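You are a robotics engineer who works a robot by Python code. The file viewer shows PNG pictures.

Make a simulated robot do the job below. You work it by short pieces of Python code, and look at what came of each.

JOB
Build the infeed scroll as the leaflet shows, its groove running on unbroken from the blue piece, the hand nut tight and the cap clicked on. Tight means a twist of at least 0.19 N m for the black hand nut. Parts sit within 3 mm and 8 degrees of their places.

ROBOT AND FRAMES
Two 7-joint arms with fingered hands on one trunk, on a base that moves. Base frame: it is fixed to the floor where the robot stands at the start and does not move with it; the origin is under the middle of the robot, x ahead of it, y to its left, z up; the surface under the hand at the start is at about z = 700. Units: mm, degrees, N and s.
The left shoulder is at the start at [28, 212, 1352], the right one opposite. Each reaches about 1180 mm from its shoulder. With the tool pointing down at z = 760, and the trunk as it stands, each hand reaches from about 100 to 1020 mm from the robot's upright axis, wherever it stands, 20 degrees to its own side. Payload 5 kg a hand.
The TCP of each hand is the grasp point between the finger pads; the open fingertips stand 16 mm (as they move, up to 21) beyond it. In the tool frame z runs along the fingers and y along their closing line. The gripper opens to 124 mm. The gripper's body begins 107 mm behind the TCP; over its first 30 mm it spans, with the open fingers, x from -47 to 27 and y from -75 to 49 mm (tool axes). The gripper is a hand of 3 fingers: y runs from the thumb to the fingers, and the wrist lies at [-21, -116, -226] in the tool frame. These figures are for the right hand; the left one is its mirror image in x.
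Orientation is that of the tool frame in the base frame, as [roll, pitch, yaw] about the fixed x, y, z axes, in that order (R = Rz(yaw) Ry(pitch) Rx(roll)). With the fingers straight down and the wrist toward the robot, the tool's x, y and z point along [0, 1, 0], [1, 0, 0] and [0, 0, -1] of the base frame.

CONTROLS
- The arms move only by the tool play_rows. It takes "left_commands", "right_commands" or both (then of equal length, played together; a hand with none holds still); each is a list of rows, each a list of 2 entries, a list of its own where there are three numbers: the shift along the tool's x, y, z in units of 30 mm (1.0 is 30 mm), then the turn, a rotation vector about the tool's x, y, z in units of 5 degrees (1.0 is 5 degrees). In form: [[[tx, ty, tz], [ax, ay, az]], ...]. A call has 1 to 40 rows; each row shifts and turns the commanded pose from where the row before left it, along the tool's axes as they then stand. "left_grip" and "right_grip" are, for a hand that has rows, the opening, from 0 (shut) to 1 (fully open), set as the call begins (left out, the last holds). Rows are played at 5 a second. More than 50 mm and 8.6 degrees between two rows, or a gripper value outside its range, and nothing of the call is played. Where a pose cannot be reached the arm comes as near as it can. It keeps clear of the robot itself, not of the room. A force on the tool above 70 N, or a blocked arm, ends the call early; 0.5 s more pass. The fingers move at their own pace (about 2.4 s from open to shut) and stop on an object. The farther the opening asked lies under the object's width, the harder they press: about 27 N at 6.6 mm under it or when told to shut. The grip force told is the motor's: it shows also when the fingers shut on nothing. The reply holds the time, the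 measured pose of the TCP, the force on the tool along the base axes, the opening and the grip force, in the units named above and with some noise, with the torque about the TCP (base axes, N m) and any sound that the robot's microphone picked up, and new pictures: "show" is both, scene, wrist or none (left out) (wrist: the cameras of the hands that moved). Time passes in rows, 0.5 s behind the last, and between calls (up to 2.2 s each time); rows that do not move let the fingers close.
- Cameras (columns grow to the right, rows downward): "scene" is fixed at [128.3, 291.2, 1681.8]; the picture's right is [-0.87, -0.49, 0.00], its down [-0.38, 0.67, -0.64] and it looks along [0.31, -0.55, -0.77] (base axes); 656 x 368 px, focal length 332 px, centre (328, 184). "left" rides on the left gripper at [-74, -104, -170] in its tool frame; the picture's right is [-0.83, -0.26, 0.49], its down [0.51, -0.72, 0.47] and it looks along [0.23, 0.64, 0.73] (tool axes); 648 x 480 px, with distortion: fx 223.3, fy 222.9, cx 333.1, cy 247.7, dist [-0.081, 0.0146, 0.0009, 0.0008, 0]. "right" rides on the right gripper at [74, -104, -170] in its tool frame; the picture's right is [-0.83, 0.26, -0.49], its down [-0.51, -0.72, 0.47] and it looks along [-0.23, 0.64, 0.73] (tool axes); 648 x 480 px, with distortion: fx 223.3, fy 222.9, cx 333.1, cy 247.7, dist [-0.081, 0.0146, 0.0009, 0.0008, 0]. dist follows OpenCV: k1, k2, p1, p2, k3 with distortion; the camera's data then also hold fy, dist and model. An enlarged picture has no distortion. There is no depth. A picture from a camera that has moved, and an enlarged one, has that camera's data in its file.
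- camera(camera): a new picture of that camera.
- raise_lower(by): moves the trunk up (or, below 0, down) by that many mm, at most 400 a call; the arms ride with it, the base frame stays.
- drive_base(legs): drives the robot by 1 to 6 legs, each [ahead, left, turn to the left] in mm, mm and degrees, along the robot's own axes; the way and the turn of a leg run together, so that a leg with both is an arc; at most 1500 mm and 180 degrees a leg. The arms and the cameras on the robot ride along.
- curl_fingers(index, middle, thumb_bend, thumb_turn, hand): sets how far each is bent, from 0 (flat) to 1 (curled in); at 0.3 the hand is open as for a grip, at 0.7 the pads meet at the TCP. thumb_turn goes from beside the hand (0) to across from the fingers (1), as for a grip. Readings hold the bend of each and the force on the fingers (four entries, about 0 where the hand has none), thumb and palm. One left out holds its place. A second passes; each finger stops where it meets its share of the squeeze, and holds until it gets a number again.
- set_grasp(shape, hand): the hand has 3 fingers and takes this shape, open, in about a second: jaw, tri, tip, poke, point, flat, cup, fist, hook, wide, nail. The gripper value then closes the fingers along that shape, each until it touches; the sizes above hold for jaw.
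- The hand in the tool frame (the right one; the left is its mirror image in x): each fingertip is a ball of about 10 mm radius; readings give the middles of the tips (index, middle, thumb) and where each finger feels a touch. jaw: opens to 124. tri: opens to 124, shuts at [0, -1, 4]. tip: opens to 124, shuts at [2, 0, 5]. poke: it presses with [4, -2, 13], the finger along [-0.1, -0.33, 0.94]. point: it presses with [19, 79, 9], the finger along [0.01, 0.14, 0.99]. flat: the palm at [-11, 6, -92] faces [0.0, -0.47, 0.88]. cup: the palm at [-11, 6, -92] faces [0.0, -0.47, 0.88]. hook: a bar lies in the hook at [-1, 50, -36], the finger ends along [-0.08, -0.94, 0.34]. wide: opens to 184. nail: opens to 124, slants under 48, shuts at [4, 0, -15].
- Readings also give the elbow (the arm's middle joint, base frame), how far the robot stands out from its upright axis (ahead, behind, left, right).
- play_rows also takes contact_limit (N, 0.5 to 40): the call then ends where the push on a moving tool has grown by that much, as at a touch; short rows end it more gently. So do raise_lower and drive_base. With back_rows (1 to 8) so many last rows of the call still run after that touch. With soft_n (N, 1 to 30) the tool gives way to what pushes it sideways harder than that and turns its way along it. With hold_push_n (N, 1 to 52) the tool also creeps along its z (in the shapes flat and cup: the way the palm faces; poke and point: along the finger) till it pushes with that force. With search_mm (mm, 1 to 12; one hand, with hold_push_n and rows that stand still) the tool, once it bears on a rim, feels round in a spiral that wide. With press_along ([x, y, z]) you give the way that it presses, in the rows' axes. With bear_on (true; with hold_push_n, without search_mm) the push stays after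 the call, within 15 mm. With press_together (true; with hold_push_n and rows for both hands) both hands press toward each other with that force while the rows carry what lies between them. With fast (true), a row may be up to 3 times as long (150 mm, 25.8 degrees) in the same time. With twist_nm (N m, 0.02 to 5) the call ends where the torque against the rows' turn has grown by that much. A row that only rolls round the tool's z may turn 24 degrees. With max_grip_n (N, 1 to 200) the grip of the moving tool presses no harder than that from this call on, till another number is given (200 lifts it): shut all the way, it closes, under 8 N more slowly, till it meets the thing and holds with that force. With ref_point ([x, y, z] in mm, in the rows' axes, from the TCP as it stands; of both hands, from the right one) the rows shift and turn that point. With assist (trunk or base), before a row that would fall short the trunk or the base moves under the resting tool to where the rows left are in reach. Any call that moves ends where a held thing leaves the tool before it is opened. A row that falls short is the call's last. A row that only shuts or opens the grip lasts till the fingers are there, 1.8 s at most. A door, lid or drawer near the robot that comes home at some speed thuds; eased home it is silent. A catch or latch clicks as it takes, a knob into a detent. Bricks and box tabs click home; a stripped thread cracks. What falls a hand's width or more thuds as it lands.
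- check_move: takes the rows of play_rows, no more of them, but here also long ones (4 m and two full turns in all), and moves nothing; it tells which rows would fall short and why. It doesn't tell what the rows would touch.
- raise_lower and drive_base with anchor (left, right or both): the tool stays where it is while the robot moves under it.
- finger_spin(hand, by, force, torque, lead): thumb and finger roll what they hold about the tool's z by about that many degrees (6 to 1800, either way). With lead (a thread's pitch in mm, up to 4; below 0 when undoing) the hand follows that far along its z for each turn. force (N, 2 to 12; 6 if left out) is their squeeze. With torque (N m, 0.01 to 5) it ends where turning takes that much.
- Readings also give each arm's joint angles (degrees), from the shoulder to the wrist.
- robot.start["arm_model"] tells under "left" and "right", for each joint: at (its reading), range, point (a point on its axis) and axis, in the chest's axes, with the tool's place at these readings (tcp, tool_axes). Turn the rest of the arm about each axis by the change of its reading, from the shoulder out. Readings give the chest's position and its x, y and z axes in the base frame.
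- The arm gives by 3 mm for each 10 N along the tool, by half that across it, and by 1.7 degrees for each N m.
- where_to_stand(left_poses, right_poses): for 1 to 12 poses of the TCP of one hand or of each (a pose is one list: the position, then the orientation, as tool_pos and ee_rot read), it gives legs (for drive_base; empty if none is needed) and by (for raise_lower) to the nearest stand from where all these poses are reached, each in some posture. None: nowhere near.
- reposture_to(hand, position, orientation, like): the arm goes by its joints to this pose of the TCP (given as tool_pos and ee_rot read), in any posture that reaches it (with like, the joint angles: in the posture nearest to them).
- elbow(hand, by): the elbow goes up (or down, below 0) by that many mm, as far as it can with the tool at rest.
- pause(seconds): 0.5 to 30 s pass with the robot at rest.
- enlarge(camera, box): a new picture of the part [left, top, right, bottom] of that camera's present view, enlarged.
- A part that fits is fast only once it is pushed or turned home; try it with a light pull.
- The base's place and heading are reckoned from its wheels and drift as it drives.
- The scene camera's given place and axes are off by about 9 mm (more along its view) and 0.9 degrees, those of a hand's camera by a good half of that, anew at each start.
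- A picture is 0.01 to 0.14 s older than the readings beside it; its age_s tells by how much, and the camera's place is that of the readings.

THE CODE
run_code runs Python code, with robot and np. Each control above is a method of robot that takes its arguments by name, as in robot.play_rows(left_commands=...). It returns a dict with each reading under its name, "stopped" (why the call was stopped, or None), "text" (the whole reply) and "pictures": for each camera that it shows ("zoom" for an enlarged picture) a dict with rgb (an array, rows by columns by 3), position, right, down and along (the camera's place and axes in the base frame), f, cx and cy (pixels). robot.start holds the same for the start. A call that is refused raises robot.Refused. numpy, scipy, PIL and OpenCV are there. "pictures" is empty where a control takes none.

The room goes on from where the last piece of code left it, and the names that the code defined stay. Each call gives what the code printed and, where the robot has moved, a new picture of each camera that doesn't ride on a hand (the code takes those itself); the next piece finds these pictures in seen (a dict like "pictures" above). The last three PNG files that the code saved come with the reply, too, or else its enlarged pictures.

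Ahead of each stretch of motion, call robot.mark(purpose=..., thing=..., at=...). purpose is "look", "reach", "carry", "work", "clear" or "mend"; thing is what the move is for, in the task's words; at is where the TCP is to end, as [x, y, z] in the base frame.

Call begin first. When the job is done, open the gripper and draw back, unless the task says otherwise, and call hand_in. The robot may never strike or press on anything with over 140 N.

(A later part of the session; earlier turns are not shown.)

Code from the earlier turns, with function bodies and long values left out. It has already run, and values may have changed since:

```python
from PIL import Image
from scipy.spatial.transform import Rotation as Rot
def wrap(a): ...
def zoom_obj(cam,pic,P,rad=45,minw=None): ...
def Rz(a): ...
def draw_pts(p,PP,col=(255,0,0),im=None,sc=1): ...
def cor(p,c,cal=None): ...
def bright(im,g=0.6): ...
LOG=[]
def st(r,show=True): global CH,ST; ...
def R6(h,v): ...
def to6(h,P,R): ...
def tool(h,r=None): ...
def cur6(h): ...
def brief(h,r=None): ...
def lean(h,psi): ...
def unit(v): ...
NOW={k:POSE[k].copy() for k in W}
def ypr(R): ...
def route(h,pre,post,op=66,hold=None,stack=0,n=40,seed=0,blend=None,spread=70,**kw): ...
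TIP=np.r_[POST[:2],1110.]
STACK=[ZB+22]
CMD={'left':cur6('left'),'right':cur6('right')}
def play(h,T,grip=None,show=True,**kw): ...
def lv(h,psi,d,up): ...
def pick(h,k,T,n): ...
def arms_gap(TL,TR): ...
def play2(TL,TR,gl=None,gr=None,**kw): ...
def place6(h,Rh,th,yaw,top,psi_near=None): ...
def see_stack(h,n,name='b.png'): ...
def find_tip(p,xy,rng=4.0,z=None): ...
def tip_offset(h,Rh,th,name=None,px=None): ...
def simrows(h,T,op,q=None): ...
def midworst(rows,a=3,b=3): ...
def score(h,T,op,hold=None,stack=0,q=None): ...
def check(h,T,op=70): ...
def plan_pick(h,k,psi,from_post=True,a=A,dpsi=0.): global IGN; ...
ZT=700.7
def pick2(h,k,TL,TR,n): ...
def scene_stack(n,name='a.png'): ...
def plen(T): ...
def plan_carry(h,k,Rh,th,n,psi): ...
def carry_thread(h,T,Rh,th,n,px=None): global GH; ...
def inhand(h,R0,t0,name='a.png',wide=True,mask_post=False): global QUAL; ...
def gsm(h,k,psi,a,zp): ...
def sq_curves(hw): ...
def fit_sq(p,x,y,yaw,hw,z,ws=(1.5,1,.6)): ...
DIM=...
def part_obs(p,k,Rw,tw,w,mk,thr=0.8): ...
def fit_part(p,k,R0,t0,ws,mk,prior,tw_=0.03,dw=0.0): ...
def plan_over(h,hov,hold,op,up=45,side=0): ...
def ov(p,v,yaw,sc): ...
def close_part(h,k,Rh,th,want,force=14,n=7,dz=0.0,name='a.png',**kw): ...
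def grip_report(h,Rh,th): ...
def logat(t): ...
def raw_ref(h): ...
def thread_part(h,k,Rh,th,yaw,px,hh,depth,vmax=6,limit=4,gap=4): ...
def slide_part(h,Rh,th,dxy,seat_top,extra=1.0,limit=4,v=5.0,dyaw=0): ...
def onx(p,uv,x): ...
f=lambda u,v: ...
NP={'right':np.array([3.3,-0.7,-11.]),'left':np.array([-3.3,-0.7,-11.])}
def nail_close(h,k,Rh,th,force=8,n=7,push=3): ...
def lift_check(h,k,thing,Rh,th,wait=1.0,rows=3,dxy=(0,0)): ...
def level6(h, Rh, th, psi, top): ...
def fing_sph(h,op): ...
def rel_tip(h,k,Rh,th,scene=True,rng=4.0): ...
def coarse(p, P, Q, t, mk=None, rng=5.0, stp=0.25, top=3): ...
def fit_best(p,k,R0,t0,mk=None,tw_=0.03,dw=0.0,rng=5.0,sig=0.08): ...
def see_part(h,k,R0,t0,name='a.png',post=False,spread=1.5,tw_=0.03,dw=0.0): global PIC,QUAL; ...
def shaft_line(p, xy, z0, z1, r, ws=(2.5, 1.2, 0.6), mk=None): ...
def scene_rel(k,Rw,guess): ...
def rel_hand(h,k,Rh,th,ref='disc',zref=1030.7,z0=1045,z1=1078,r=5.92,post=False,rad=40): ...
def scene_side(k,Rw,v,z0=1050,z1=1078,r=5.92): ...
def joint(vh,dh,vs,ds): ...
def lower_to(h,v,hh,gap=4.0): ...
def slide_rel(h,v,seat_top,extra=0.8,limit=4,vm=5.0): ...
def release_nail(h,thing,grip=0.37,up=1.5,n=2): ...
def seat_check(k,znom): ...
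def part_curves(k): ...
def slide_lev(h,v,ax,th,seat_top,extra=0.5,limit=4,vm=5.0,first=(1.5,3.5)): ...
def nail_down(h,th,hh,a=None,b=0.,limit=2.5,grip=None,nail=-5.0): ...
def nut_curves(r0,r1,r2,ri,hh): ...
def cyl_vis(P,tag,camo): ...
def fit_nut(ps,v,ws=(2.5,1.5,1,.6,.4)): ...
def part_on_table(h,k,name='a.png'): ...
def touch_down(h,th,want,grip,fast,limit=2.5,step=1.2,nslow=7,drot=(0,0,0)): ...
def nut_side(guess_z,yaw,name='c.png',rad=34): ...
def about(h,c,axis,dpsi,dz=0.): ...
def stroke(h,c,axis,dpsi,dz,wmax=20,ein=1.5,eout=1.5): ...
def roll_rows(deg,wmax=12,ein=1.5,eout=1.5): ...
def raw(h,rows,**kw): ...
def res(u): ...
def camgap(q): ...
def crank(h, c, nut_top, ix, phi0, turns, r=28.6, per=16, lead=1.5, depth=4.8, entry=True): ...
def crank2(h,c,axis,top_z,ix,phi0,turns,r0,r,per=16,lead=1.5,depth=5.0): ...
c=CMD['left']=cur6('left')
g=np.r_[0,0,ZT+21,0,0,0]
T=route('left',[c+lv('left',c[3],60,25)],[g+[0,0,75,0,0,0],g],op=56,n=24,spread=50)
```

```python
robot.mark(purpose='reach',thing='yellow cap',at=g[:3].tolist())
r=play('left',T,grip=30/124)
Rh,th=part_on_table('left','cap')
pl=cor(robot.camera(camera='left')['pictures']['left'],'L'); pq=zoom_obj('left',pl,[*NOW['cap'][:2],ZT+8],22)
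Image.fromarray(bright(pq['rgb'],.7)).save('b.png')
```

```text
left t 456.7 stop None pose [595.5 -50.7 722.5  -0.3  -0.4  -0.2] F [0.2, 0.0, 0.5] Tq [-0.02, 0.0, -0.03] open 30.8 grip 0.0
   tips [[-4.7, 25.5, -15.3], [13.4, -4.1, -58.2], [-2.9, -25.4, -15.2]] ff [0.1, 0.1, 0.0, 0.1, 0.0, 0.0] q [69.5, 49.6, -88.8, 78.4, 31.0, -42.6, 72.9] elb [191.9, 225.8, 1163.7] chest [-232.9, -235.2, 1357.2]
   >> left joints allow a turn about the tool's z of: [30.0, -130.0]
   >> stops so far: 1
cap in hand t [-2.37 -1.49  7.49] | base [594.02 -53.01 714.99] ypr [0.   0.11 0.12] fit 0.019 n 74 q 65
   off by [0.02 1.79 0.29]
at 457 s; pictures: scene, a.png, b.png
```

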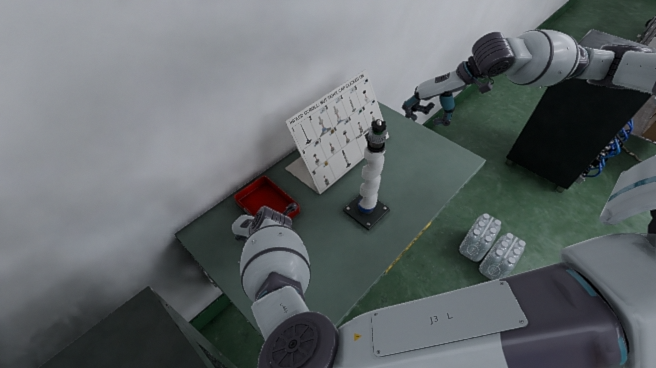

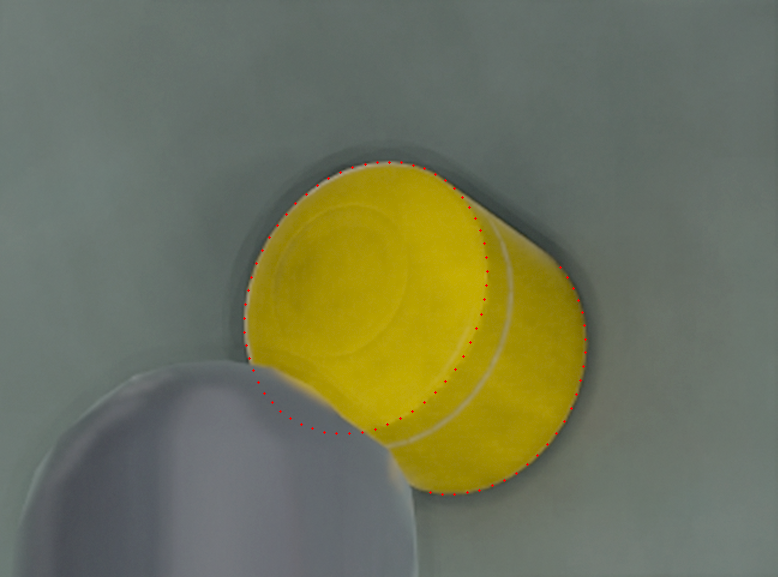

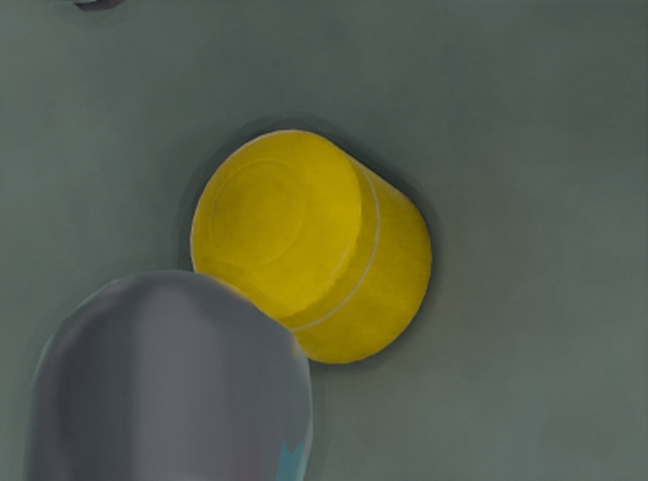

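```python
print(DIM)
for l in LOG:
    for h in ('left','right'):
        if l.get(h+'_shape')=='nail' and l.get(h+'_touch') is not None and l[h+'_grip_force']>2 and l['time_s']<392:
            print(l['time_s'],h,np.round(l[h+'_tool_pos'][2]-ZT,1),l[h+'_opening'],l[h+'_grip_force'],l[h+'_touch'],l[h+'_fingertips'][0],l[h+'_fingertips'][2])
```

```text
{'disc': (25.0, -7.41, 12.0), 'bearing': (18.55, 6.15, 12.0), 'brass': (10.55, 6.15, 12.0), 'pulley': (25.0, 6.15, 22.0), 'green': (15.0, 6.15, 8.0), 'cap': (9.05, 0, 14.0)}
289.5 right -4.5 31.1 9.2 [[2.7, 18.1, -14.8], None, [3.4, -18.6, -13.8]] [4.2, 25.1, -14.5] [3.4, -27.3, -16.2]
290.6 right 15.5 31.2 8.9 [[2.8, 18.6, -14.8], None, [4.7, -18.9, -15.8]] [4.2, 25.1, -14.5] [2.7, -28.0, -16.6]
292.1 right 16.5 31.2 9.2 [[2.6, 17.8, -14.6], None, [5.2, -18.8, -16.1]] [4.2, 25.1, -14.5] [2.7, -28.0, -16.6]
295.9 right 429.0 30.8 9.1 [[2.8, 17.2, -15.1], None, [5.4, -19.0, -15.9]] [4.2, 25.1, -14.5] [2.7, -28.0, -16.6]
297.0 right 407.4 30.8 9.0 [[3.2, 17.6, -14.9], None, [5.0, -19.0, -15.6]] [4.2, 25.1, -14.5] [2.7, -28.0, -16.6]
301.2 right 323.5 30.1 9.1 [[5.1, 19.5, -11.7], None, [5.5, -17.0, -15.7]] [4.8, 24.9, -13.3] [3.7, -26.0, -16.9]
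317.6 left -6.9 13.5 8.0 [[-4.9, 9.0, -11.8], None, [-3.5, -12.1, -15.8]] [-5.7, 15.4, -14.7] [-2.9, -20.1, -17.1]
318.9 left 23.8 13.0 8.2 [[-3.4, 7.8, -15.0], None, [-4.7, -11.1, -15.8]] [-6.0, 14.2, -14.0] [-2.9, -20.1, -17.1]
319.9 left 24.2 13.0 8.0 [[-3.1, 7.9, -15.0], None, [-5.2, -11.6, -15.8]] [-6.0, 14.2, -14.0] [-2.9, -20.1, -17.1]
323.1 left 418.4 13.0 8.1 [[-3.7, 7.9, -13.8], None, [-5.6, -12.1, -15.2]] [-5.9, 14.8, -15.1] [-2.9, -20.1, -17.1]
327.4 left 334.0 13.1 7.9 [[-4.1, 7.8, -13.5], None, [-3.9, -11.9, -14.7]] [-5.5, 14.3, -14.7] [-2.9, -20.1, -17.1]
364.5 left -5.6 22.8 5.9 [[-2.7, 12.8, -12.7], None, [-5.7, -15.5, -12.9]] [-5.4, 20.3, -14.3] [-3.6, -22.8, -17.0]
365.3 left 9.2 19.6 6.1 [[-1.3, 12.1, -6.3], None, [0.5, -15.5, -5.8]] [-5.4, 18.5, -13.9] [-2.8, -22.8, -15.8]
367.3 left 9.0 19.6 5.8 [[-0.7, 12.2, -6.1], None, [1.6, -15.4, -6.1]] [-5.4, 18.5, -13.9] [-2.8, -22.8, -15.8]
371.2 left 424.3 19.7 5.8 [[-1.1, 12.0, -6.0], None, [-1.3, -16.2, -5.6]] [-4.9, 18.2, -14.1] [-2.8, -22.8, -15.8]
373.9 left 380.1 19.5 6.1 [[-2.1, 12.3, -6.2], None, [-0.9, -16.3, -6.1]] [-4.9, 18.2, -14.1] [-2.8, -22.8, -15.8]
375.2 left 374.0 19.5 5.7 [[-1.9, 12.4, -5.7], None, [-1.4, -16.7, -5.6]] [-4.9, 18.2, -14.1] [-2.8, -22.8, -15.8]
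at 457 s; pictures: none, as the robot has not moved
```

```python
robot.mark(purpose='reach',thing='yellow cap',at=[595.,-49.,ZT-5])
r=nail_down('left',th,14.0,a=0.,b=0.,nail=-5)
Rh,th=see_part('left','cap',Rh,th+[0,0,-26],'a.png',spread=2.5); grip_report('left',Rh,th)
```

```text
shift [ -0.46   1.69 -26.51   0.     0.4    0.2 ]
rows 13
left t 459.5 stop stopped in row 12 (left hand): the force on the tool changed by as much as was asked; the commanded pose now lies on the row's line, as far along as the tool got pose [595.5 -48.5 695.1  -0.2   0.3  -0.1] F [-0.6, -0.3, 1.5] Tq [0.03, 0.02, -0.01] open 30.9 grip 0.1
   tips [[-4.7, 25.5, -15.3], [13.4, -4.1, -58.2], [-2.9, -25.4, -15.2]] ff [1.3, 0.0, 0.1, 0.0, 0.1, 0.0] q [67.5, 48.0, -88.2, 75.1, 30.1, -39.9, 73.1] elb [188.7, 222.3, 1150.9] chest [-233.0, -235.3, 1357.2]
   >> left_touch: [[-8.9, 19.8, -4.4], -, -]
   >> left joints allow a turn about the tool's z of: [30.0, -120.0]
   >> stops so far: 1
   >> stopped in row 12 (left hand): the force on the tool changed by as much as was asked; the commanded pose now lies on the row's line, as far along as the tool got
cap in hand t [ -6.09  -0.27 -20.58] | base [595.17 -54.48 715.71] ypr [0.1  0.14 0.16] fit 0.015 n 85 q 73
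  tips over top face [-5.2, 37.4, -5.5] touch [[-8.9, 19.8, -4.4], None, None]
at 459 s; pictures: scene, a.png
```

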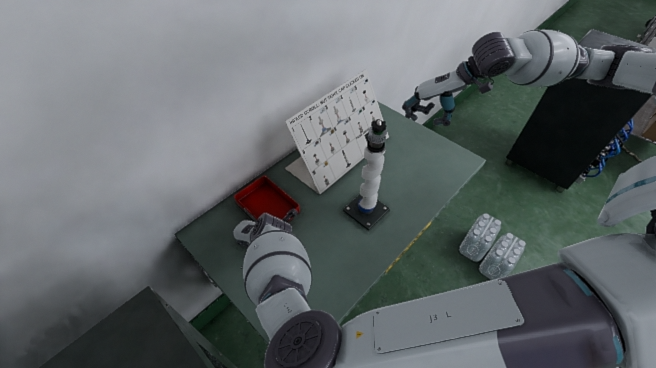

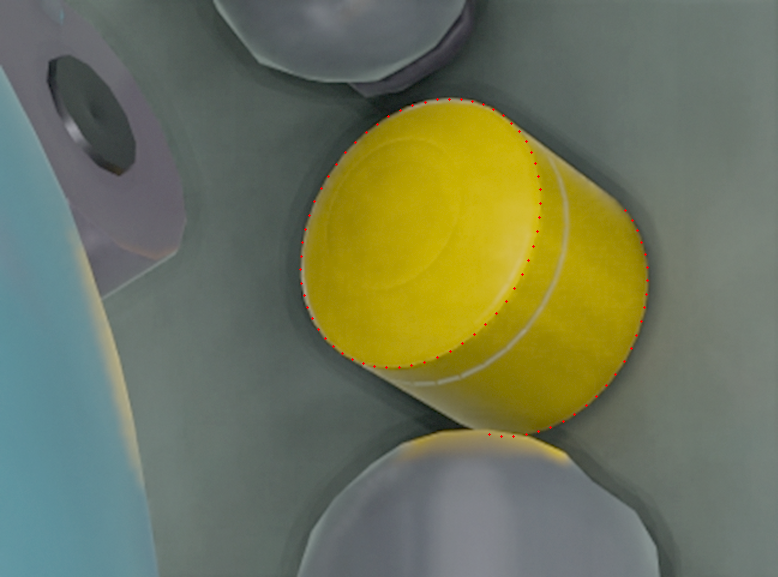

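```python
robot.mark(purpose='reach',thing='yellow cap',at=[595.5,-49.8,ZT-5.5])
c=CMD['left']; T=np.array([c]+[c+[0,-1.3,0,0,0,0]]*7)
r=play('left',T,grip=0,max_grip_n=10,hold_push_n=2); CMD['left']=cur6('left')
Rh,th=see_part('left','cap',Rh,th,'a.png'); grip_report('left',Rh,th)
```

```text
left t 461.4 stop None pose [595.5 -49.6 694.7  -0.2   0.3  -0.1] F [0.0, 0.3, 3.0] Tq [-0.04, -0.04, 0.02] open 12.0 grip 11.0
   tips [[-6.2, 14.3, -14.8], [13.4, -4.0, -67.2], [-2.2, -18.6, -16.9]] ff [10.4, 0.0, 0.0, 0.0, 8.0, 0.0] q [67.4, 47.9, -88.2, 74.9, 30.1, -39.8, 73.1] elb [190.8, 218.6, 1149.8] chest [-233.2, -235.3, 1357.3]
   >> left_mean force: [0.23, -0.06, 1.21]
   >> left_touch: [[-7.0, 8.1, -13.4], -, [-5.0, -11.0, -16.6]]
   >> right_mean force: [-0.06, 0.12, 0.02]
   >> left joints allow a turn about the tool's z of: [30.0, -120.0]
   >> stops so far: 1
cap in hand t [ -5.4   -0.09 -20.81] | base [595.36 -54.89 715.53] ypr [ 0.1   1.18 -0.1 ] fit 0.020 n 70 q 54
  tips over top face [-5.7, 46.2, -4.3] touch [[-7.0, 8.1, -13.4], None, [-5.0, -11.0, -16.6]]
at 461 s; pictures: scene, a.png
```

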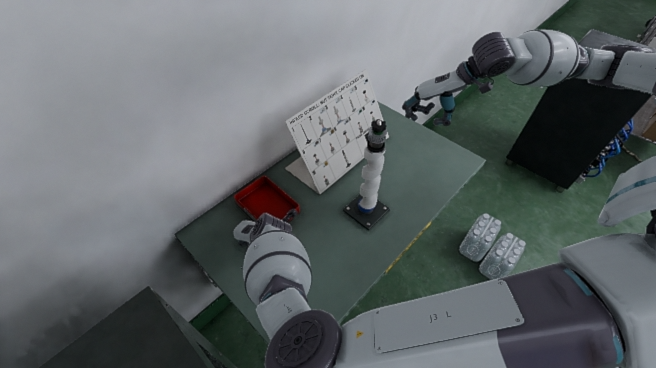

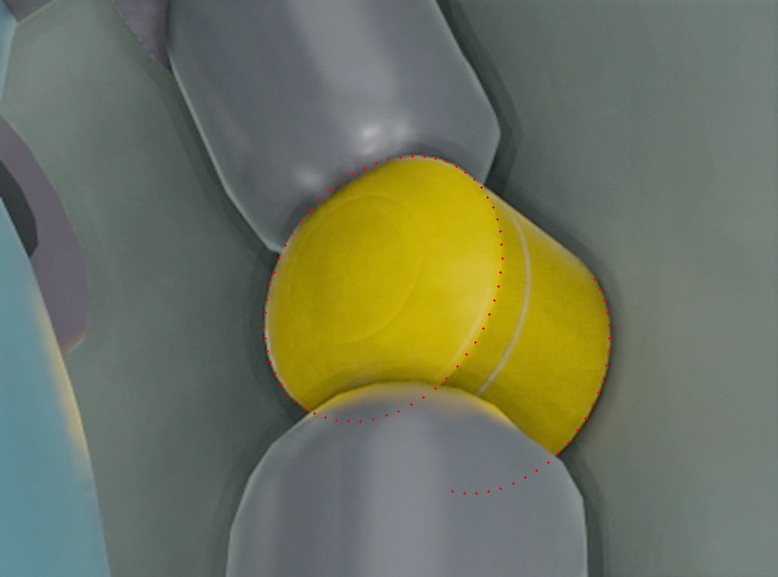

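```python
STACK[0]=1102.0
Rh,th=lift_check('left','cap','yellow cap',Rh,th,wait=0,rows=3)
for psi in (-20,-35,-50):
    hov=level6('left',Rh,th,psi,[337.7,-355.4,TIP[2]+14+9]); print(psi,hov)
    try:
        T=plan_over('left',hov,(th,9.05,14.),20,up=45); globals()['Th%d'%abs(psi)]=T; print('gap',arms_gap.__doc__)
    except AssertionError: print('no')
```

```text
left t 462.5 stop None pose [595.6 -50.  718.   -0.2   0.2  -0. ] F [-0.3, 0.0, 0.7] Tq [0.0, 0.0, -0.02] open 11.3 grip 8.3
   tips [[-6.2, 13.6, -14.5], [14.0, -3.0, -71.2], [-3.1, -19.5, -16.0]] ff [7.2, 0.1, 0.0, 0.1, 6.8, 0.0] q [68.4, 49.4, -87.5, 77.8, 31.2, -41.9, 72.1] elb [188.4, 227.5, 1159.9] chest [-232.9, -235.3, 1357.2]
   >> left_touch: [[-6.2, 6.9, -14.5], -, [-4.7, -10.0, -16.4]]
   >> left joints allow a turn about the tool's z of: [30.0, -130.0]
   >> stops so far: 1
cap in hand t [ -6.12  -2.48 -20.05] | base [593.1  -56.04 738.07] ypr [ 0.06 -0.42  0.7 ] fit 0.032 n 73 q 48
  tips over top face [-5.7, 50.8, -4.0] touch [[-6.2, 6.9, -14.5], None, [-4.7, -10.0, -16.4]]
-20 [ 341.88 -350.74 1114.14  -20.      0.9     0.42]
cost 27.3 len 599
rows 16 ikerr 0 q [ 94.  41. -81. 127.  50. -88.  78.] elb [ 276.  151. 1295.] {'f_post': (7, 16), 'f_table': (19, 0), 'f_stack': (14, 16), 'f_tray': (40, 0)}
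  mid-way {'f_post': 45, 'f_stack': 31}
every row is in reach
held clearance 18
gap None
-35 [ 342.94 -351.98 1114.14  -35.      0.9     0.42]
cost 27.3 len 599
rows 16 ikerr 0 q [ 96.  44. -83. 126.  55. -76.  63.] elb [ 266.  176. 1308.] {'f_post': (7, 16), 'f_table': (19, 0), 'f_stack': (14, 16), 'f_tray': (40, 0)}
  mid-way {'f_post': 49, 'f_stack': 34}
every row is in reach
held clearance 18
gap None
-50 [ 343.65 -353.45 1114.14  -50.      0.9     0.42]
cost 27.3 len 600
rows 16 ikerr 0 q [ 98.  46. -85. 123.  62. -65.  46.] elb [ 259.  192. 1320.] {'f_post': (7, 16), 'f_table': (19, 0), 'f_stack': (14, 16), 'f_tray': (40, 0)}
  mid-way {'f_stack': 35}
every row is in reach
held clearance 18
gap None
at 462 s; pictures: scene, a.png
```

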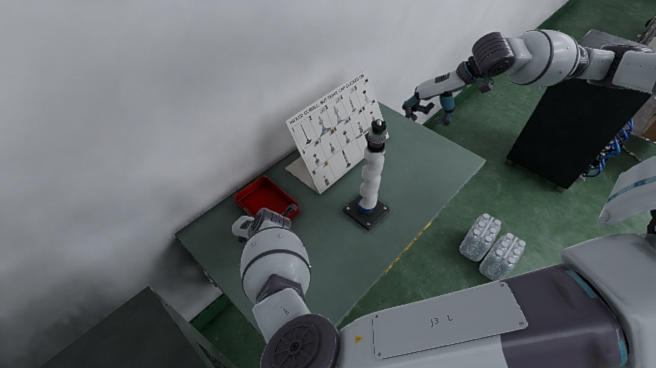

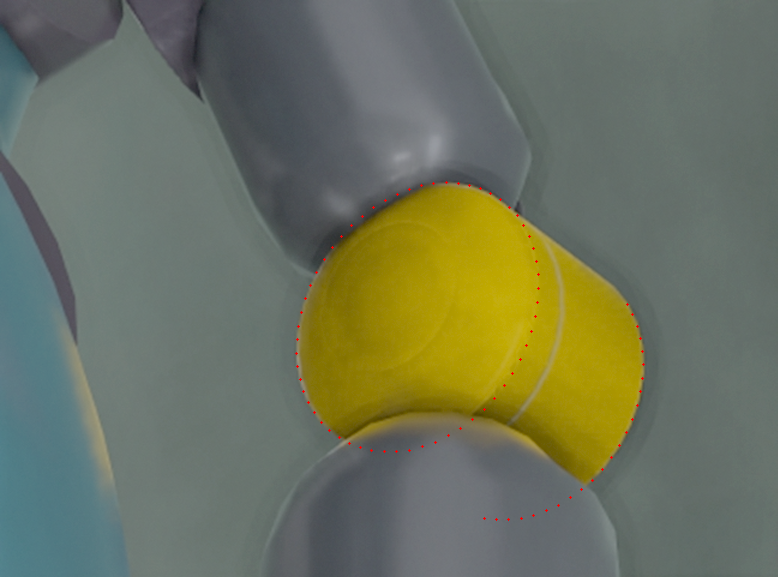

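```python
T=Th50; print(min(arms_gap(T,[CMD['right']])))
robot.mark(purpose='carry',thing='yellow cap',at=T[-1][:3].tolist())
r=play('left',T)
Rh,th=see_part('left','cap',Rh,th,'a.png'); grip_report('left',Rh,th)
pr=cor(robot.camera(camera='right')['pictures']['right'],'R'); pq=cor(zoom_obj('right',pr,[338,-355,1116],30),'R')
Image.fromarray(bright(pq['rgb'],.6)).save('b.png')
pl=cor(robot.camera(camera='left')['pictures']['left'],'L'); ph=cor(zoom_obj('left',pl,[338,-355,1112],34),'L')
Image.fromarray(bright(ph['rgb'],.6)).save('c.png')
```

```text
117
left t 466.2 stop None pose [ 345.6 -355.1 1114.6  -50.2    1.2    0.5] F [0.8, -1.4, 0.3] Tq [0.0, 0.03, 0.0] open 10.5 grip 4.8
   tips [[-5.4, 13.4, -13.9], [14.0, -3.0, -71.2], [-3.1, -19.5, -16.0]] ff [3.7, 0.1, 0.1, 0.1, 3.7, 0.0] q [97.7, 46.2, -85.1, 123.0, 62.8, -64.9, 45.7] elb [260.2, 192.1, 1317.8] chest [-232.8, -235.2, 1357.1]
   >> left_touch: [[-6.2, 6.4, -14.7], -, [-6.6, -10.8, -15.9]]
   >> left joints allow a turn about the tool's z of: [210.0, -150.0]
   >> stops so far: 1
cap in hand t [ -7.    -1.08 -19.53] | base [ 339.95 -358.62 1134.28] ypr [-49.96   1.56  -1.48] fit 0.026 n 71 q 48
  tips over top face [-5.4, 51.7, -3.8] touch [[-6.2, 6.4, -14.7], None, [-6.6, -10.8, -15.9]]
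at 466 s; pictures: scene, a.png, b.png, c.png
```

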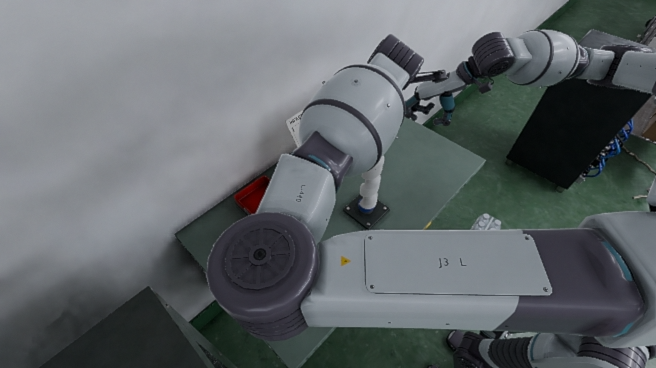

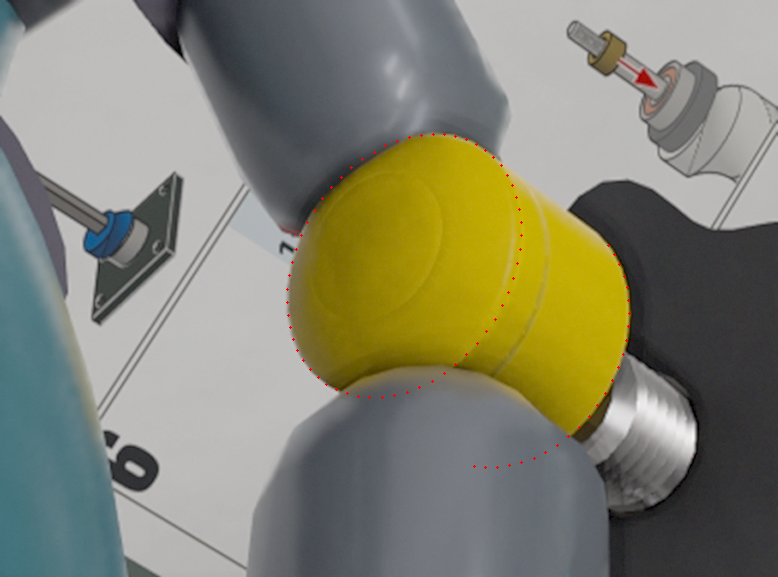

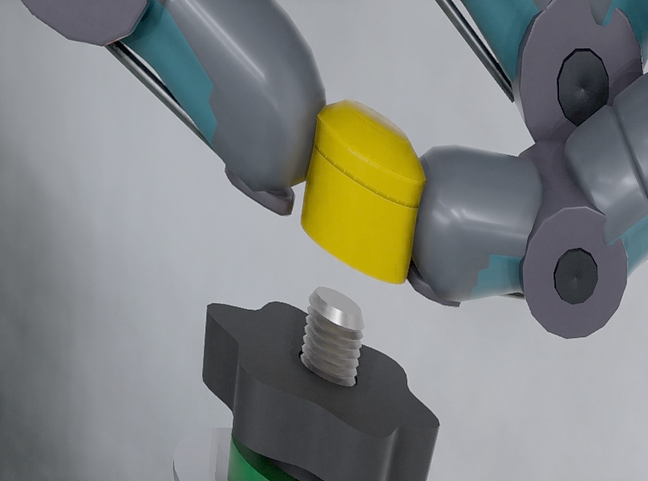

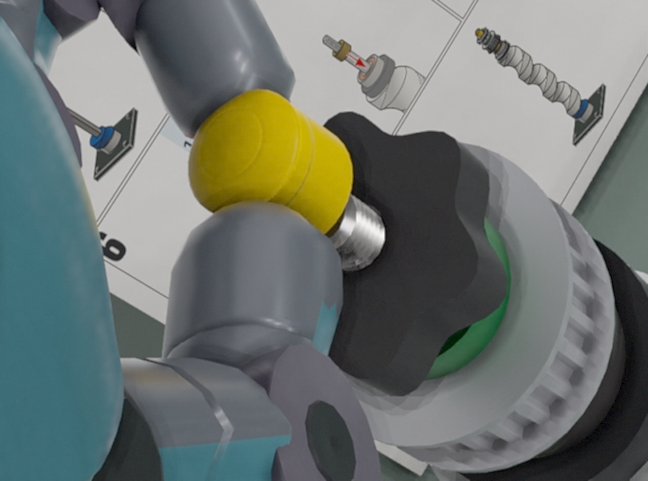

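```python
def two_view(capguess=None,zn=1102.0,draw=True):
    out={}
    for h,c,rad in (('left','L',34),('right','R',30)):
        p=cor(zoom_obj(h,cor(robot.camera(camera=h)['pictures'][h],c),[338,-355,1112 if h=='left' else 1116],rad),c)
        qn,Rn,tn,_,_=fit_best(p,'nut',Rz(-1),np.array([337.7,-355.5,zn]),None,0.3,0.05,rng=5)
        P,R=tool('left'); g=R@th+P if capguess is None else np.array(capguess,float)
        qc,Rc,tc,_,_=fit_best(p,'cap',np.eye(3),g,None,0.05,0.05,rng=5)
        bot=tc-Rc[:,2]*14; out[h]=(p['position'],tn,bot,Rc[:,2],Rn)
        print(h,'nut',tn,'yaw %.1f'%(ypr(Rn)[0]%60),'q %.0f'%qn,'| cap bottom',bot,'axis',np.degrees(Rc[:2,2]).round(1),'q %.0f'%qc,'| diff',bot-tn)
        if draw:
            Pp,_,tag=part_curves('nut'); Pc,_,tg=part_curves('cap')
            Image.fromarray(bright(draw_pts(p,np.vstack([Pp[cyl_vis(Pp,tag,Rn.T@(p['position']-tn))]@Rn.T+tn,Pc[cyl_vis(Pc,tg,Rc.T@(p['position']-tc))]@Rc.T+tc]),sc=1.4),.6)).save('a.png' if h=='left' else 'b.png')
    def tri(i):
        A=np.zeros((3,3)); b=np.zeros(3)
        for h in out:
            o=out[h][0]; d=unit(out[h][i]-o); M=np.eye(3)-np.outer(d,d); A+=M; b+=M@o
        X=np.linalg.solve(A,b); return X,[np.linalg.norm(np.cross(unit(out[h][i]-out[h][0]),X-out[h][0])) for h in out]
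    N,en=tri(1); B,eb=tri(2); print('nut',N,np.round(en,2),'cap bottom',B,np.round(eb,2),'=> cap bottom - nut top',B-N); return B-N,out
v,out=two_view()
```

```text
left nut [ 338.88 -357.01 1102.47] yaw 59.0 q 78 | cap bottom [ 339.31 -358.58 1120.44] axis [ 2.  -0.2] q 46 | diff [ 0.43 -1.57 17.97]
right nut [ 338.3  -356.   1101.47] yaw 59.1 q 108 | cap bottom [ 338.42 -357.36 1120.06] axis [ 1.8 -0.1] q 48 | diff [ 0.12 -1.36 18.6 ]
nut [ 338.53 -356.6  1101.94] [0.74 0.74] cap bottom [ 338.51 -358.03 1120.57] [0.73 0.73] => cap bottom - nut top [-0.02 -1.43 18.63]
at 466 s; pictures: a.png, b.png
```

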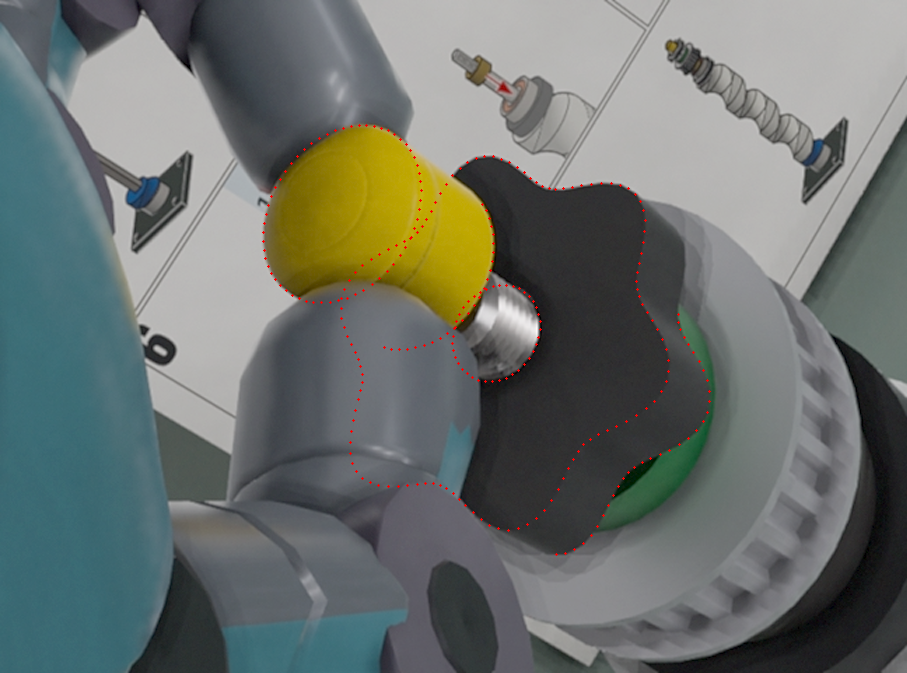

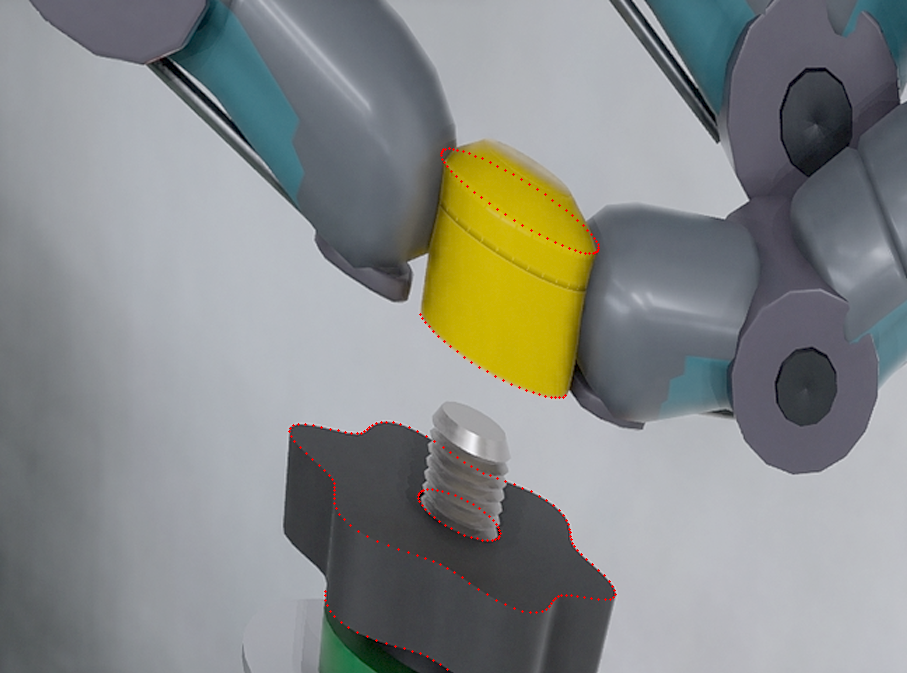

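```python
c=CMD['left']; P,R=tool('left'); Rc=R6('left',c)
tb=th-Rh[:,2]*14   # cap's bottom centre in the hand
ax=unit(out['left'][3]+out['right'][3]); dR=Rot.from_rotvec(np.cross(ax,[0,0,1.])).as_matrix()
e=to6('left',c[:3]+Rc@tb-np.r_[0.1,-1.43,0]-dR@Rc@tb,dR@Rc); e[3]=c[3]+wrap(e[3]-c[3]); print('correction',e-c)
zs=[0,2,4.5,7,9,10.7,12.2,13.6,15,16.2,17.3,18.3]
T=np.array([c+(e-c)*min(1,i/1.6)-[0,0,z,0,0,0] for i,z in enumerate(zs)])
robot.mark(purpose='carry',thing='yellow cap',at=T[-1][:3].tolist())
r=play('left',T,contact_limit=3); print('went',c[2]-cur6('left')[2])
v,out=two_view()
```

```text
correction [ 0.08  1.41  0.2  -0.01 -1.35 -1.36]
left t 468.7 stop None pose [ 345.  -352.8 1096.5  -49.7   -0.4   -0.7] F [-0.6, -0.4, 0.8] Tq [0.0, 0.0, -0.02] open 11.1 grip 4.3
   tips [[-5.9, 13.1, -14.6], [13.2, -3.1, -69.1], [-2.6, -19.1, -16.6]] ff [3.6, 0.1, 0.0, 0.0, 3.6, 0.0] q [96.1, 46.4, -85.9, 124.0, 58.2, -64.7, 47.2] elb [258.9, 191.2, 1311.0] chest [-232.9, -235.3, 1357.1]
   >> left_touch: [[-6.4, 7.2, -14.6], -, [-5.8, -11.5, -17.3]]
   >> left joints allow a turn about the tool's z of: [210.0, -120.0]
   >> stops so far: 1
went 17.751968764435787
left nut [ 338.75 -355.38 1101.95] yaw 59.2 q 83 | cap bottom [ 339.67 -355.41 1102.6 ] axis [ 0.6 -0.5] q 41 | diff [ 0.92 -0.03  0.65]
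right nut [ 338.35 -356.03 1101.43] yaw 59.0 q 79 | cap bottom [ 335.76 -357.65 1104.38] axis [-0.3 -1.6] q 41 | diff [-2.59 -1.61  2.95]
nut [ 339.3  -355.49 1101.1 ] [0.1 0.1] cap bottom [ 339.38 -355.3  1102.89] [0.07 0.07] => cap bottom - nut top [0.08 0.19 1.79]
at 469 s; pictures: scene, a.png, b.png
```

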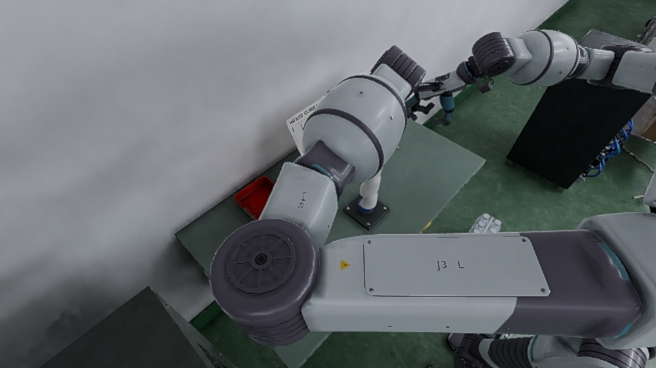

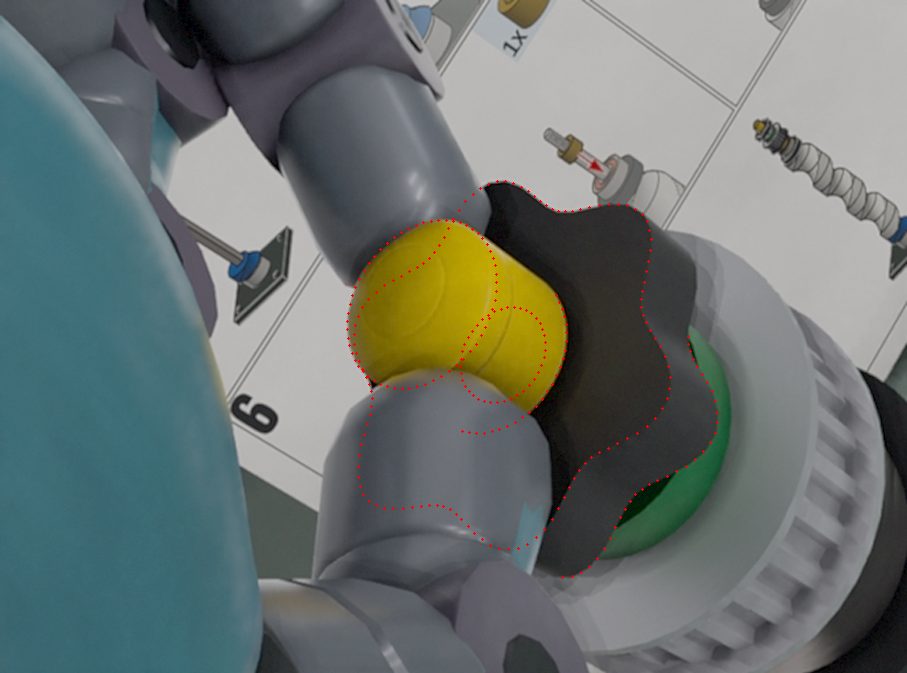

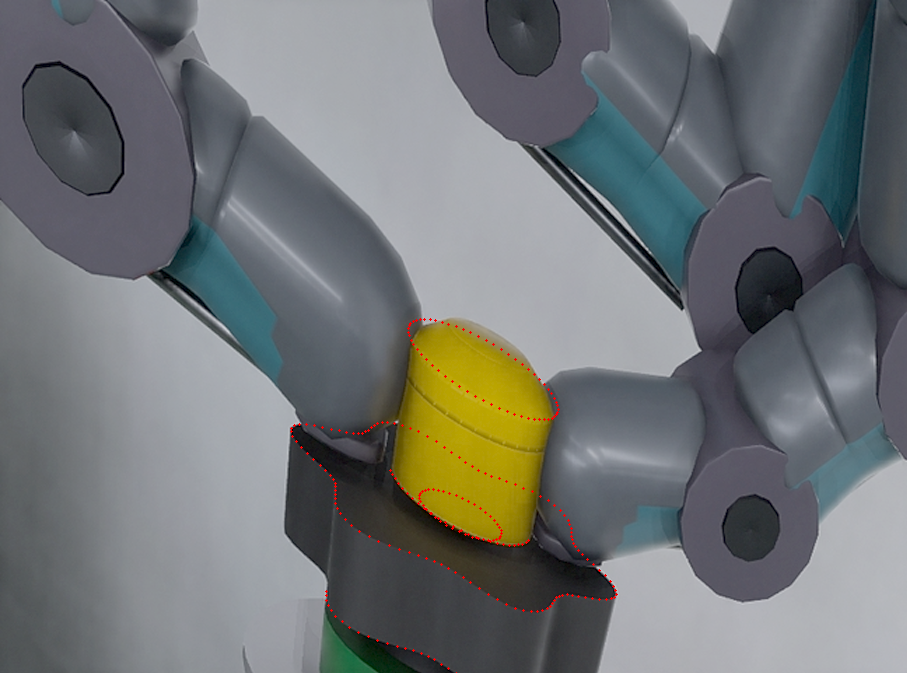

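```python
robot.mark(purpose='work',thing='yellow cap',at=(CMD['left'][:3]-[0,0,2]).tolist())
c=CMD['left']; z0=cur6('left')[2]
r=play('left',np.array([c]*7),grip=0,max_grip_n=22,hold_push_n=12); CMD['left']=cur6('left'); print('went',z0-cur6('left')[2]); print(r['text'].split('\n')[-6:])
v,out=two_view(capguess=[338.5,-355.7,1116.5])
```

```text
left t 470.0 stop None pose [ 346.6 -353.9 1092.8  -49.7   -0.2   -1.1] F [0.7, 1.3, 12.6] Tq [-0.19, 0.02, -0.02] open 11.6 grip 22.0
   tips [[-6.7, 12.0, -16.6], [13.1, -2.5, -70.6], [-2.3, -16.3, -17.7]] ff [27.0, 0.0, 0.1, 0.0, 19.9, 0.0] q [95.5, 46.4, -85.9, 123.9, 57.5, -64.1, 47.3] elb [256.6, 193.9, 1307.1] chest [-233.4, -234.2, 1356.0]
   >> left_mean force: [0.86, 0.57, 9.52]
   >> left_touch: [[-8.5, 8.1, -11.5], -, [-3.8, -10.4, -17.6]]
   >> right_mean force: [-0.1, -0.13, -0.19]
   >> left joints allow a turn about the tool's z of: [210.0, -120.0]
   >> stops so far: 1
went 3.7000000000000455
['trunk travel left (down, up): [-535.0, 28.0]', 'robot x, y, heading: [-236.9, -232.1, -14.0]', 'stands out: [655.0, 260.0, 612.0, 695.0]', 'chest position: [-233.4, -234.2, 1356.0]', 'chest axes: [[0.9445, -0.2346, -0.2299], [0.241, 0.9705, -0.0001], [0.2232, -0.0553, 0.9732]]', 'stops so far: 1']
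left nut [ 339.79 -356.1  1101.4 ] yaw 59.1 q 74 | cap bottom [ 339.79 -355.25 1103.86] axis [-3.7 -4.6] q 34 | diff [0.   0.84 2.46]
right nut [ 338.76 -357.08 1102.07] yaw 58.8 q 86 | cap bottom [ 339.85 -357.21 1104.32] axis [-1.1 -6.7] q 34 | diff [ 1.09 -0.13  2.25]
nut [ 339.91 -356.18 1101.45] [0.14 0.14] cap bottom [ 340.97 -355.83 1103.28] [0.68 0.68] => cap bottom - nut top [1.06 0.35 1.83]
at 470 s; pictures: scene, a.png, b.png
```

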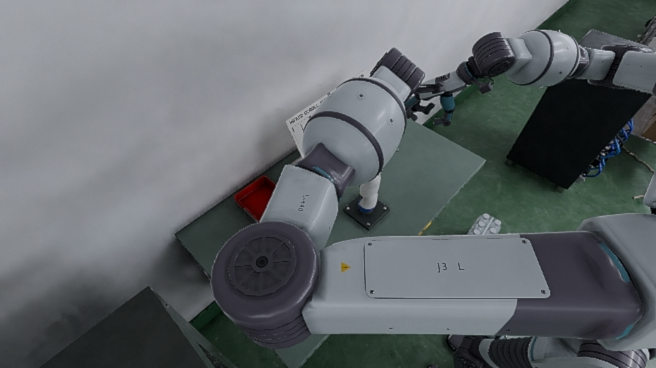

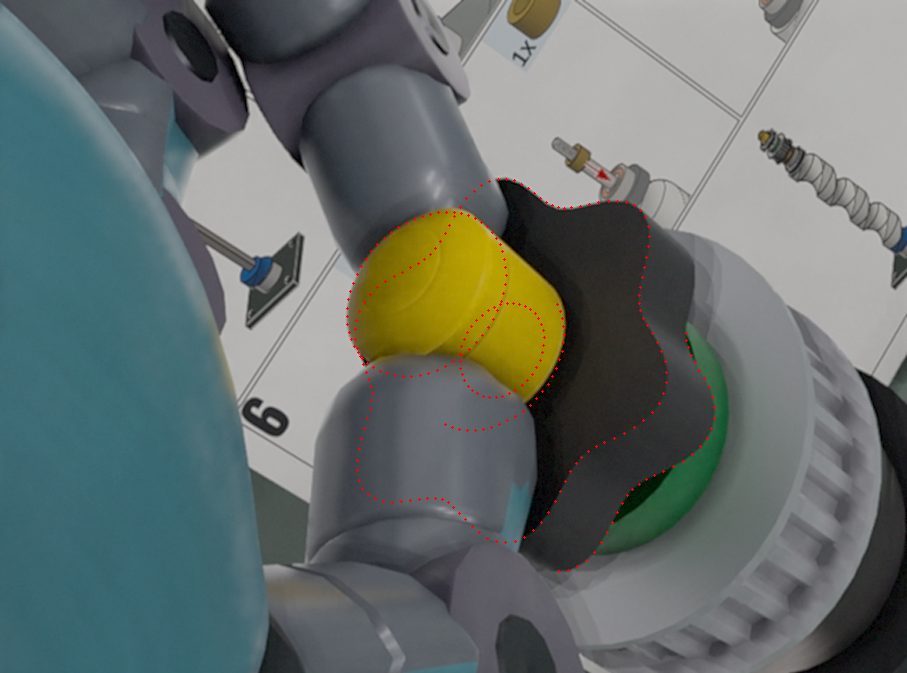

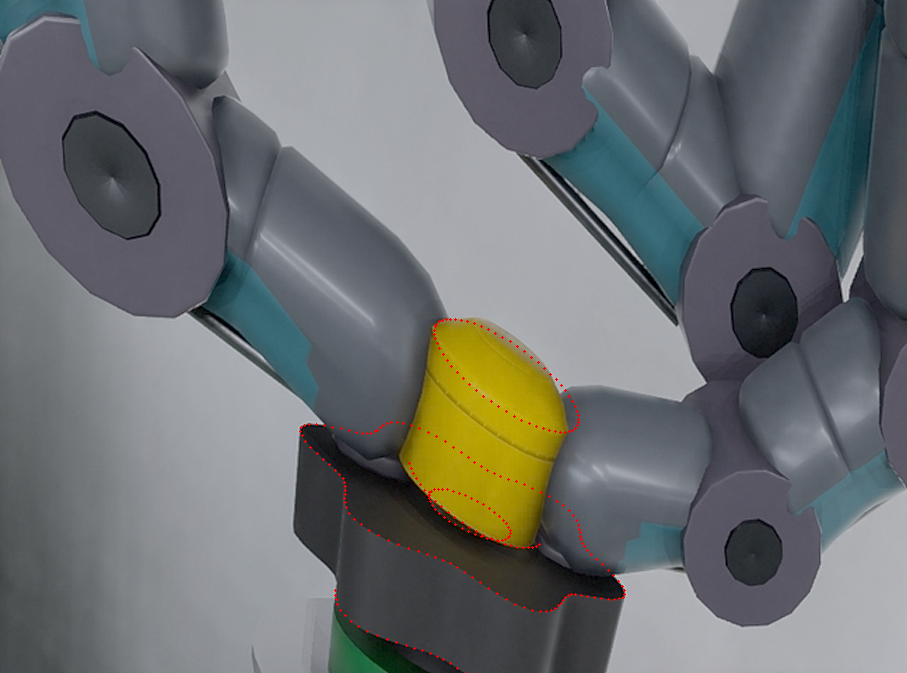

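```python
c=CMD['left']
robot.mark(purpose='reach',thing='yellow cap',at=(c[:3]+[-1,0.8,27]).tolist())
T=np.array([c+np.r_[dx,dy,z,0,0,0] for dx,dy,z in [(0,0,0),(-0.5,0.4,3),(-1,0.8,5),(-1,0.8,8),(-1,0.8,17),(-1,0.8,27),(-1,0.8,32)]])
r=play('left',T,grip=0.24); CMD['left']=cur6('left')
v,out=two_view(capguess=[338.5,-355.7,1117.5])
```

```text
left t 471.7 stop None pose [ 344.9 -353.  1121.3  -50.2   -0.2   -0.8] F [-1.0, 0.2, 0.2] Tq [-0.04, -0.04, -0.01] open 30.9 grip 0.0
   tips [[-3.4, 24.5, -15.3], [12.8, -4.2, -58.6], [-2.6, -25.8, -16.9]] ff [0.0, 0.1, 0.0, 0.0, 0.1, 0.1] q [97.4, 46.5, -84.1, 124.2, 61.0, -65.8, 46.1] elb [257.7, 192.9, 1318.8] chest [-231.3, -235.8, 1355.8]
   >> left joints allow a turn about the tool's z of: [210.0, -120.0]
   >> stops so far: 1
left nut [ 339.24 -355.94 1101.36] yaw 59.1 q 82 | cap bottom [ 339.91 -356.18 1101.77] axis [-0.9 -0.3] q 53 | diff [ 0.67 -0.24  0.41]
right nut [ 338.27 -356.42 1101.48] yaw 58.9 q 91 | cap bottom [ 336.6  -357.54 1103.76] axis [-0.7 -0.7] q 47 | diff [-1.67 -1.12  2.29]
nut [ 339.26 -355.89 1101.15] [0.13 0.13] cap bottom [ 339.18 -355.93 1102.74] [0.1 0.1] => cap bottom - nut top [-0.08 -0.03  1.59]
at 472 s; pictures: scene, a.png, b.png
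```

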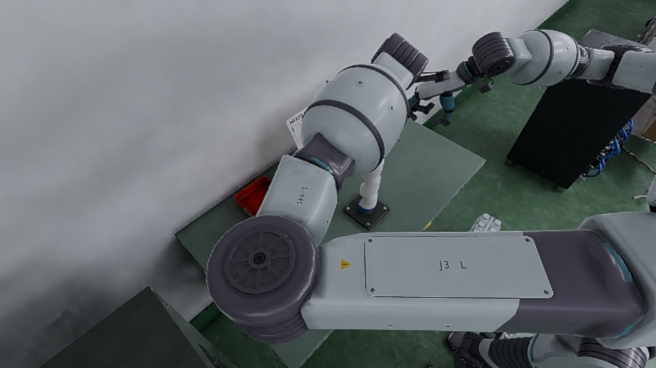

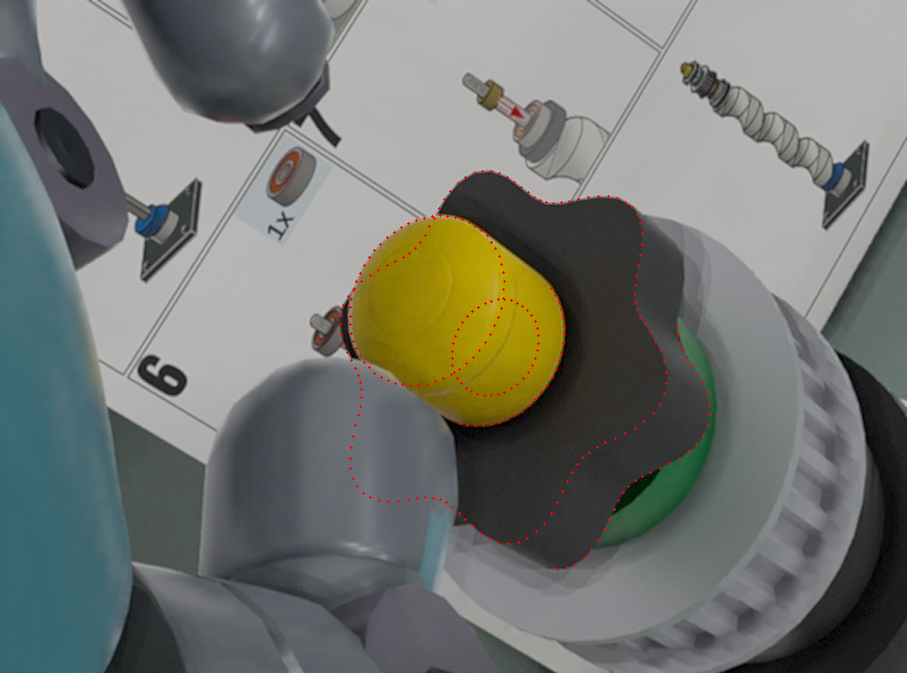

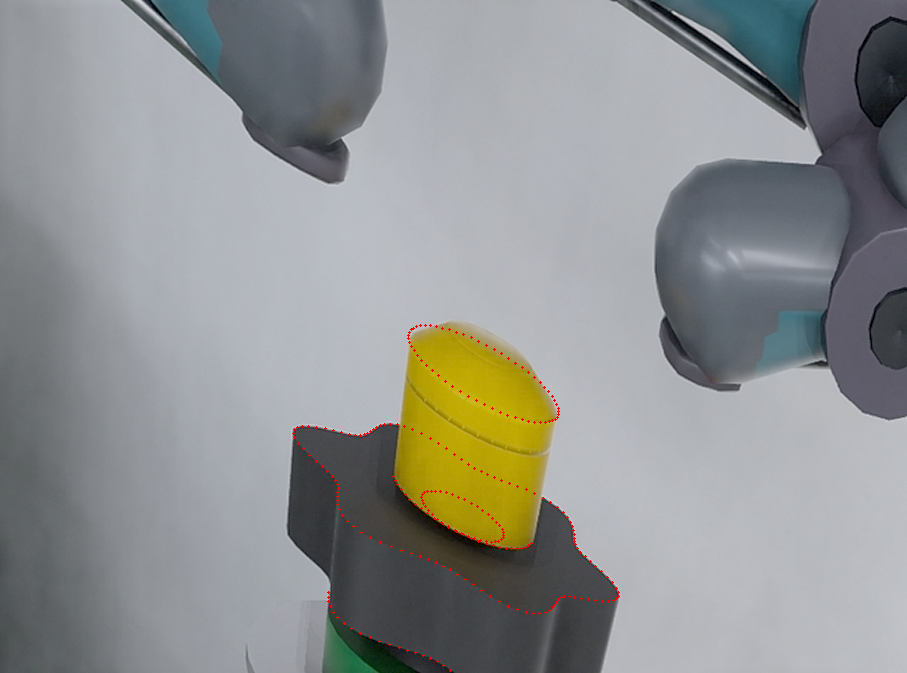

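```python
c=CMD['left']
robot.mark(purpose='reach',thing='yellow cap',at=(c[:3]+[-1.2,-0.3,-1]).tolist())
r=play('left',np.array([c,c+[-0.6,-0.2,-0.5,0,0,0],c+[-1.2,-0.3,-1,0,0,0]]),grip=0,max_grip_n=14); CMD['left']=cur6('left')
def views(z=1118,rad=26,pts=None):
    o={}
    for h,cc,nm in (('left','L','a.png'),('right','R','b.png')):
        p=cor(zoom_obj(h,cor(robot.camera(camera=h)['pictures'][h],cc),[339,-355.8,z],rad),cc); o[h]=p
        Image.fromarray(bright(draw_pts(p,pts,sc=1.4) if pts is not None else p['rgb'],.6)).save(nm)
    return o
axp=np.array([[339.2,-355.9,z] for z in np.arange(1101,1140,1.)])
o=views(pts=axp); P,R=tool('left'); print('tips',[R@np.array(t)+P for t in ST['left_fingertips']],'cap top in tool',R.T@(np.array([339.2,-355.9,1119])-P))
```

```text
left t 473.8 stop None pose [ 343.2 -353.4 1119.1  -50.2   -0.1   -0.7] F [0.6, 0.1, -0.3] Tq [-0.01, 0.01, 0.01] open 0.0 grip 13.8
   tips [[-7.9, 5.9, -15.2], [12.8, -4.2, -58.6], [-3.2, -9.7, -17.3]] ff [0.1, 0.0, 0.1, 0.1, 0.1, 0.0] q [97.2, 46.5, -84.2, 124.3, 60.9, -65.9, 46.2] elb [259.6, 192.4, 1320.2] chest [-231.4, -235.8, 1355.8]
   >> left joints allow a turn about the tool's z of: [210.0, -120.0]
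   >> stops so far: 1
tips [array([ 340.77, -362.86, 1134.36]), array([ 349.81, -341.5 , 1177.67]), array([ 334.37, -347.85, 1136.27])] cap top in tool [-4.67 -0.64  0.08]
at 474 s; pictures: scene, a.png, b.png
```

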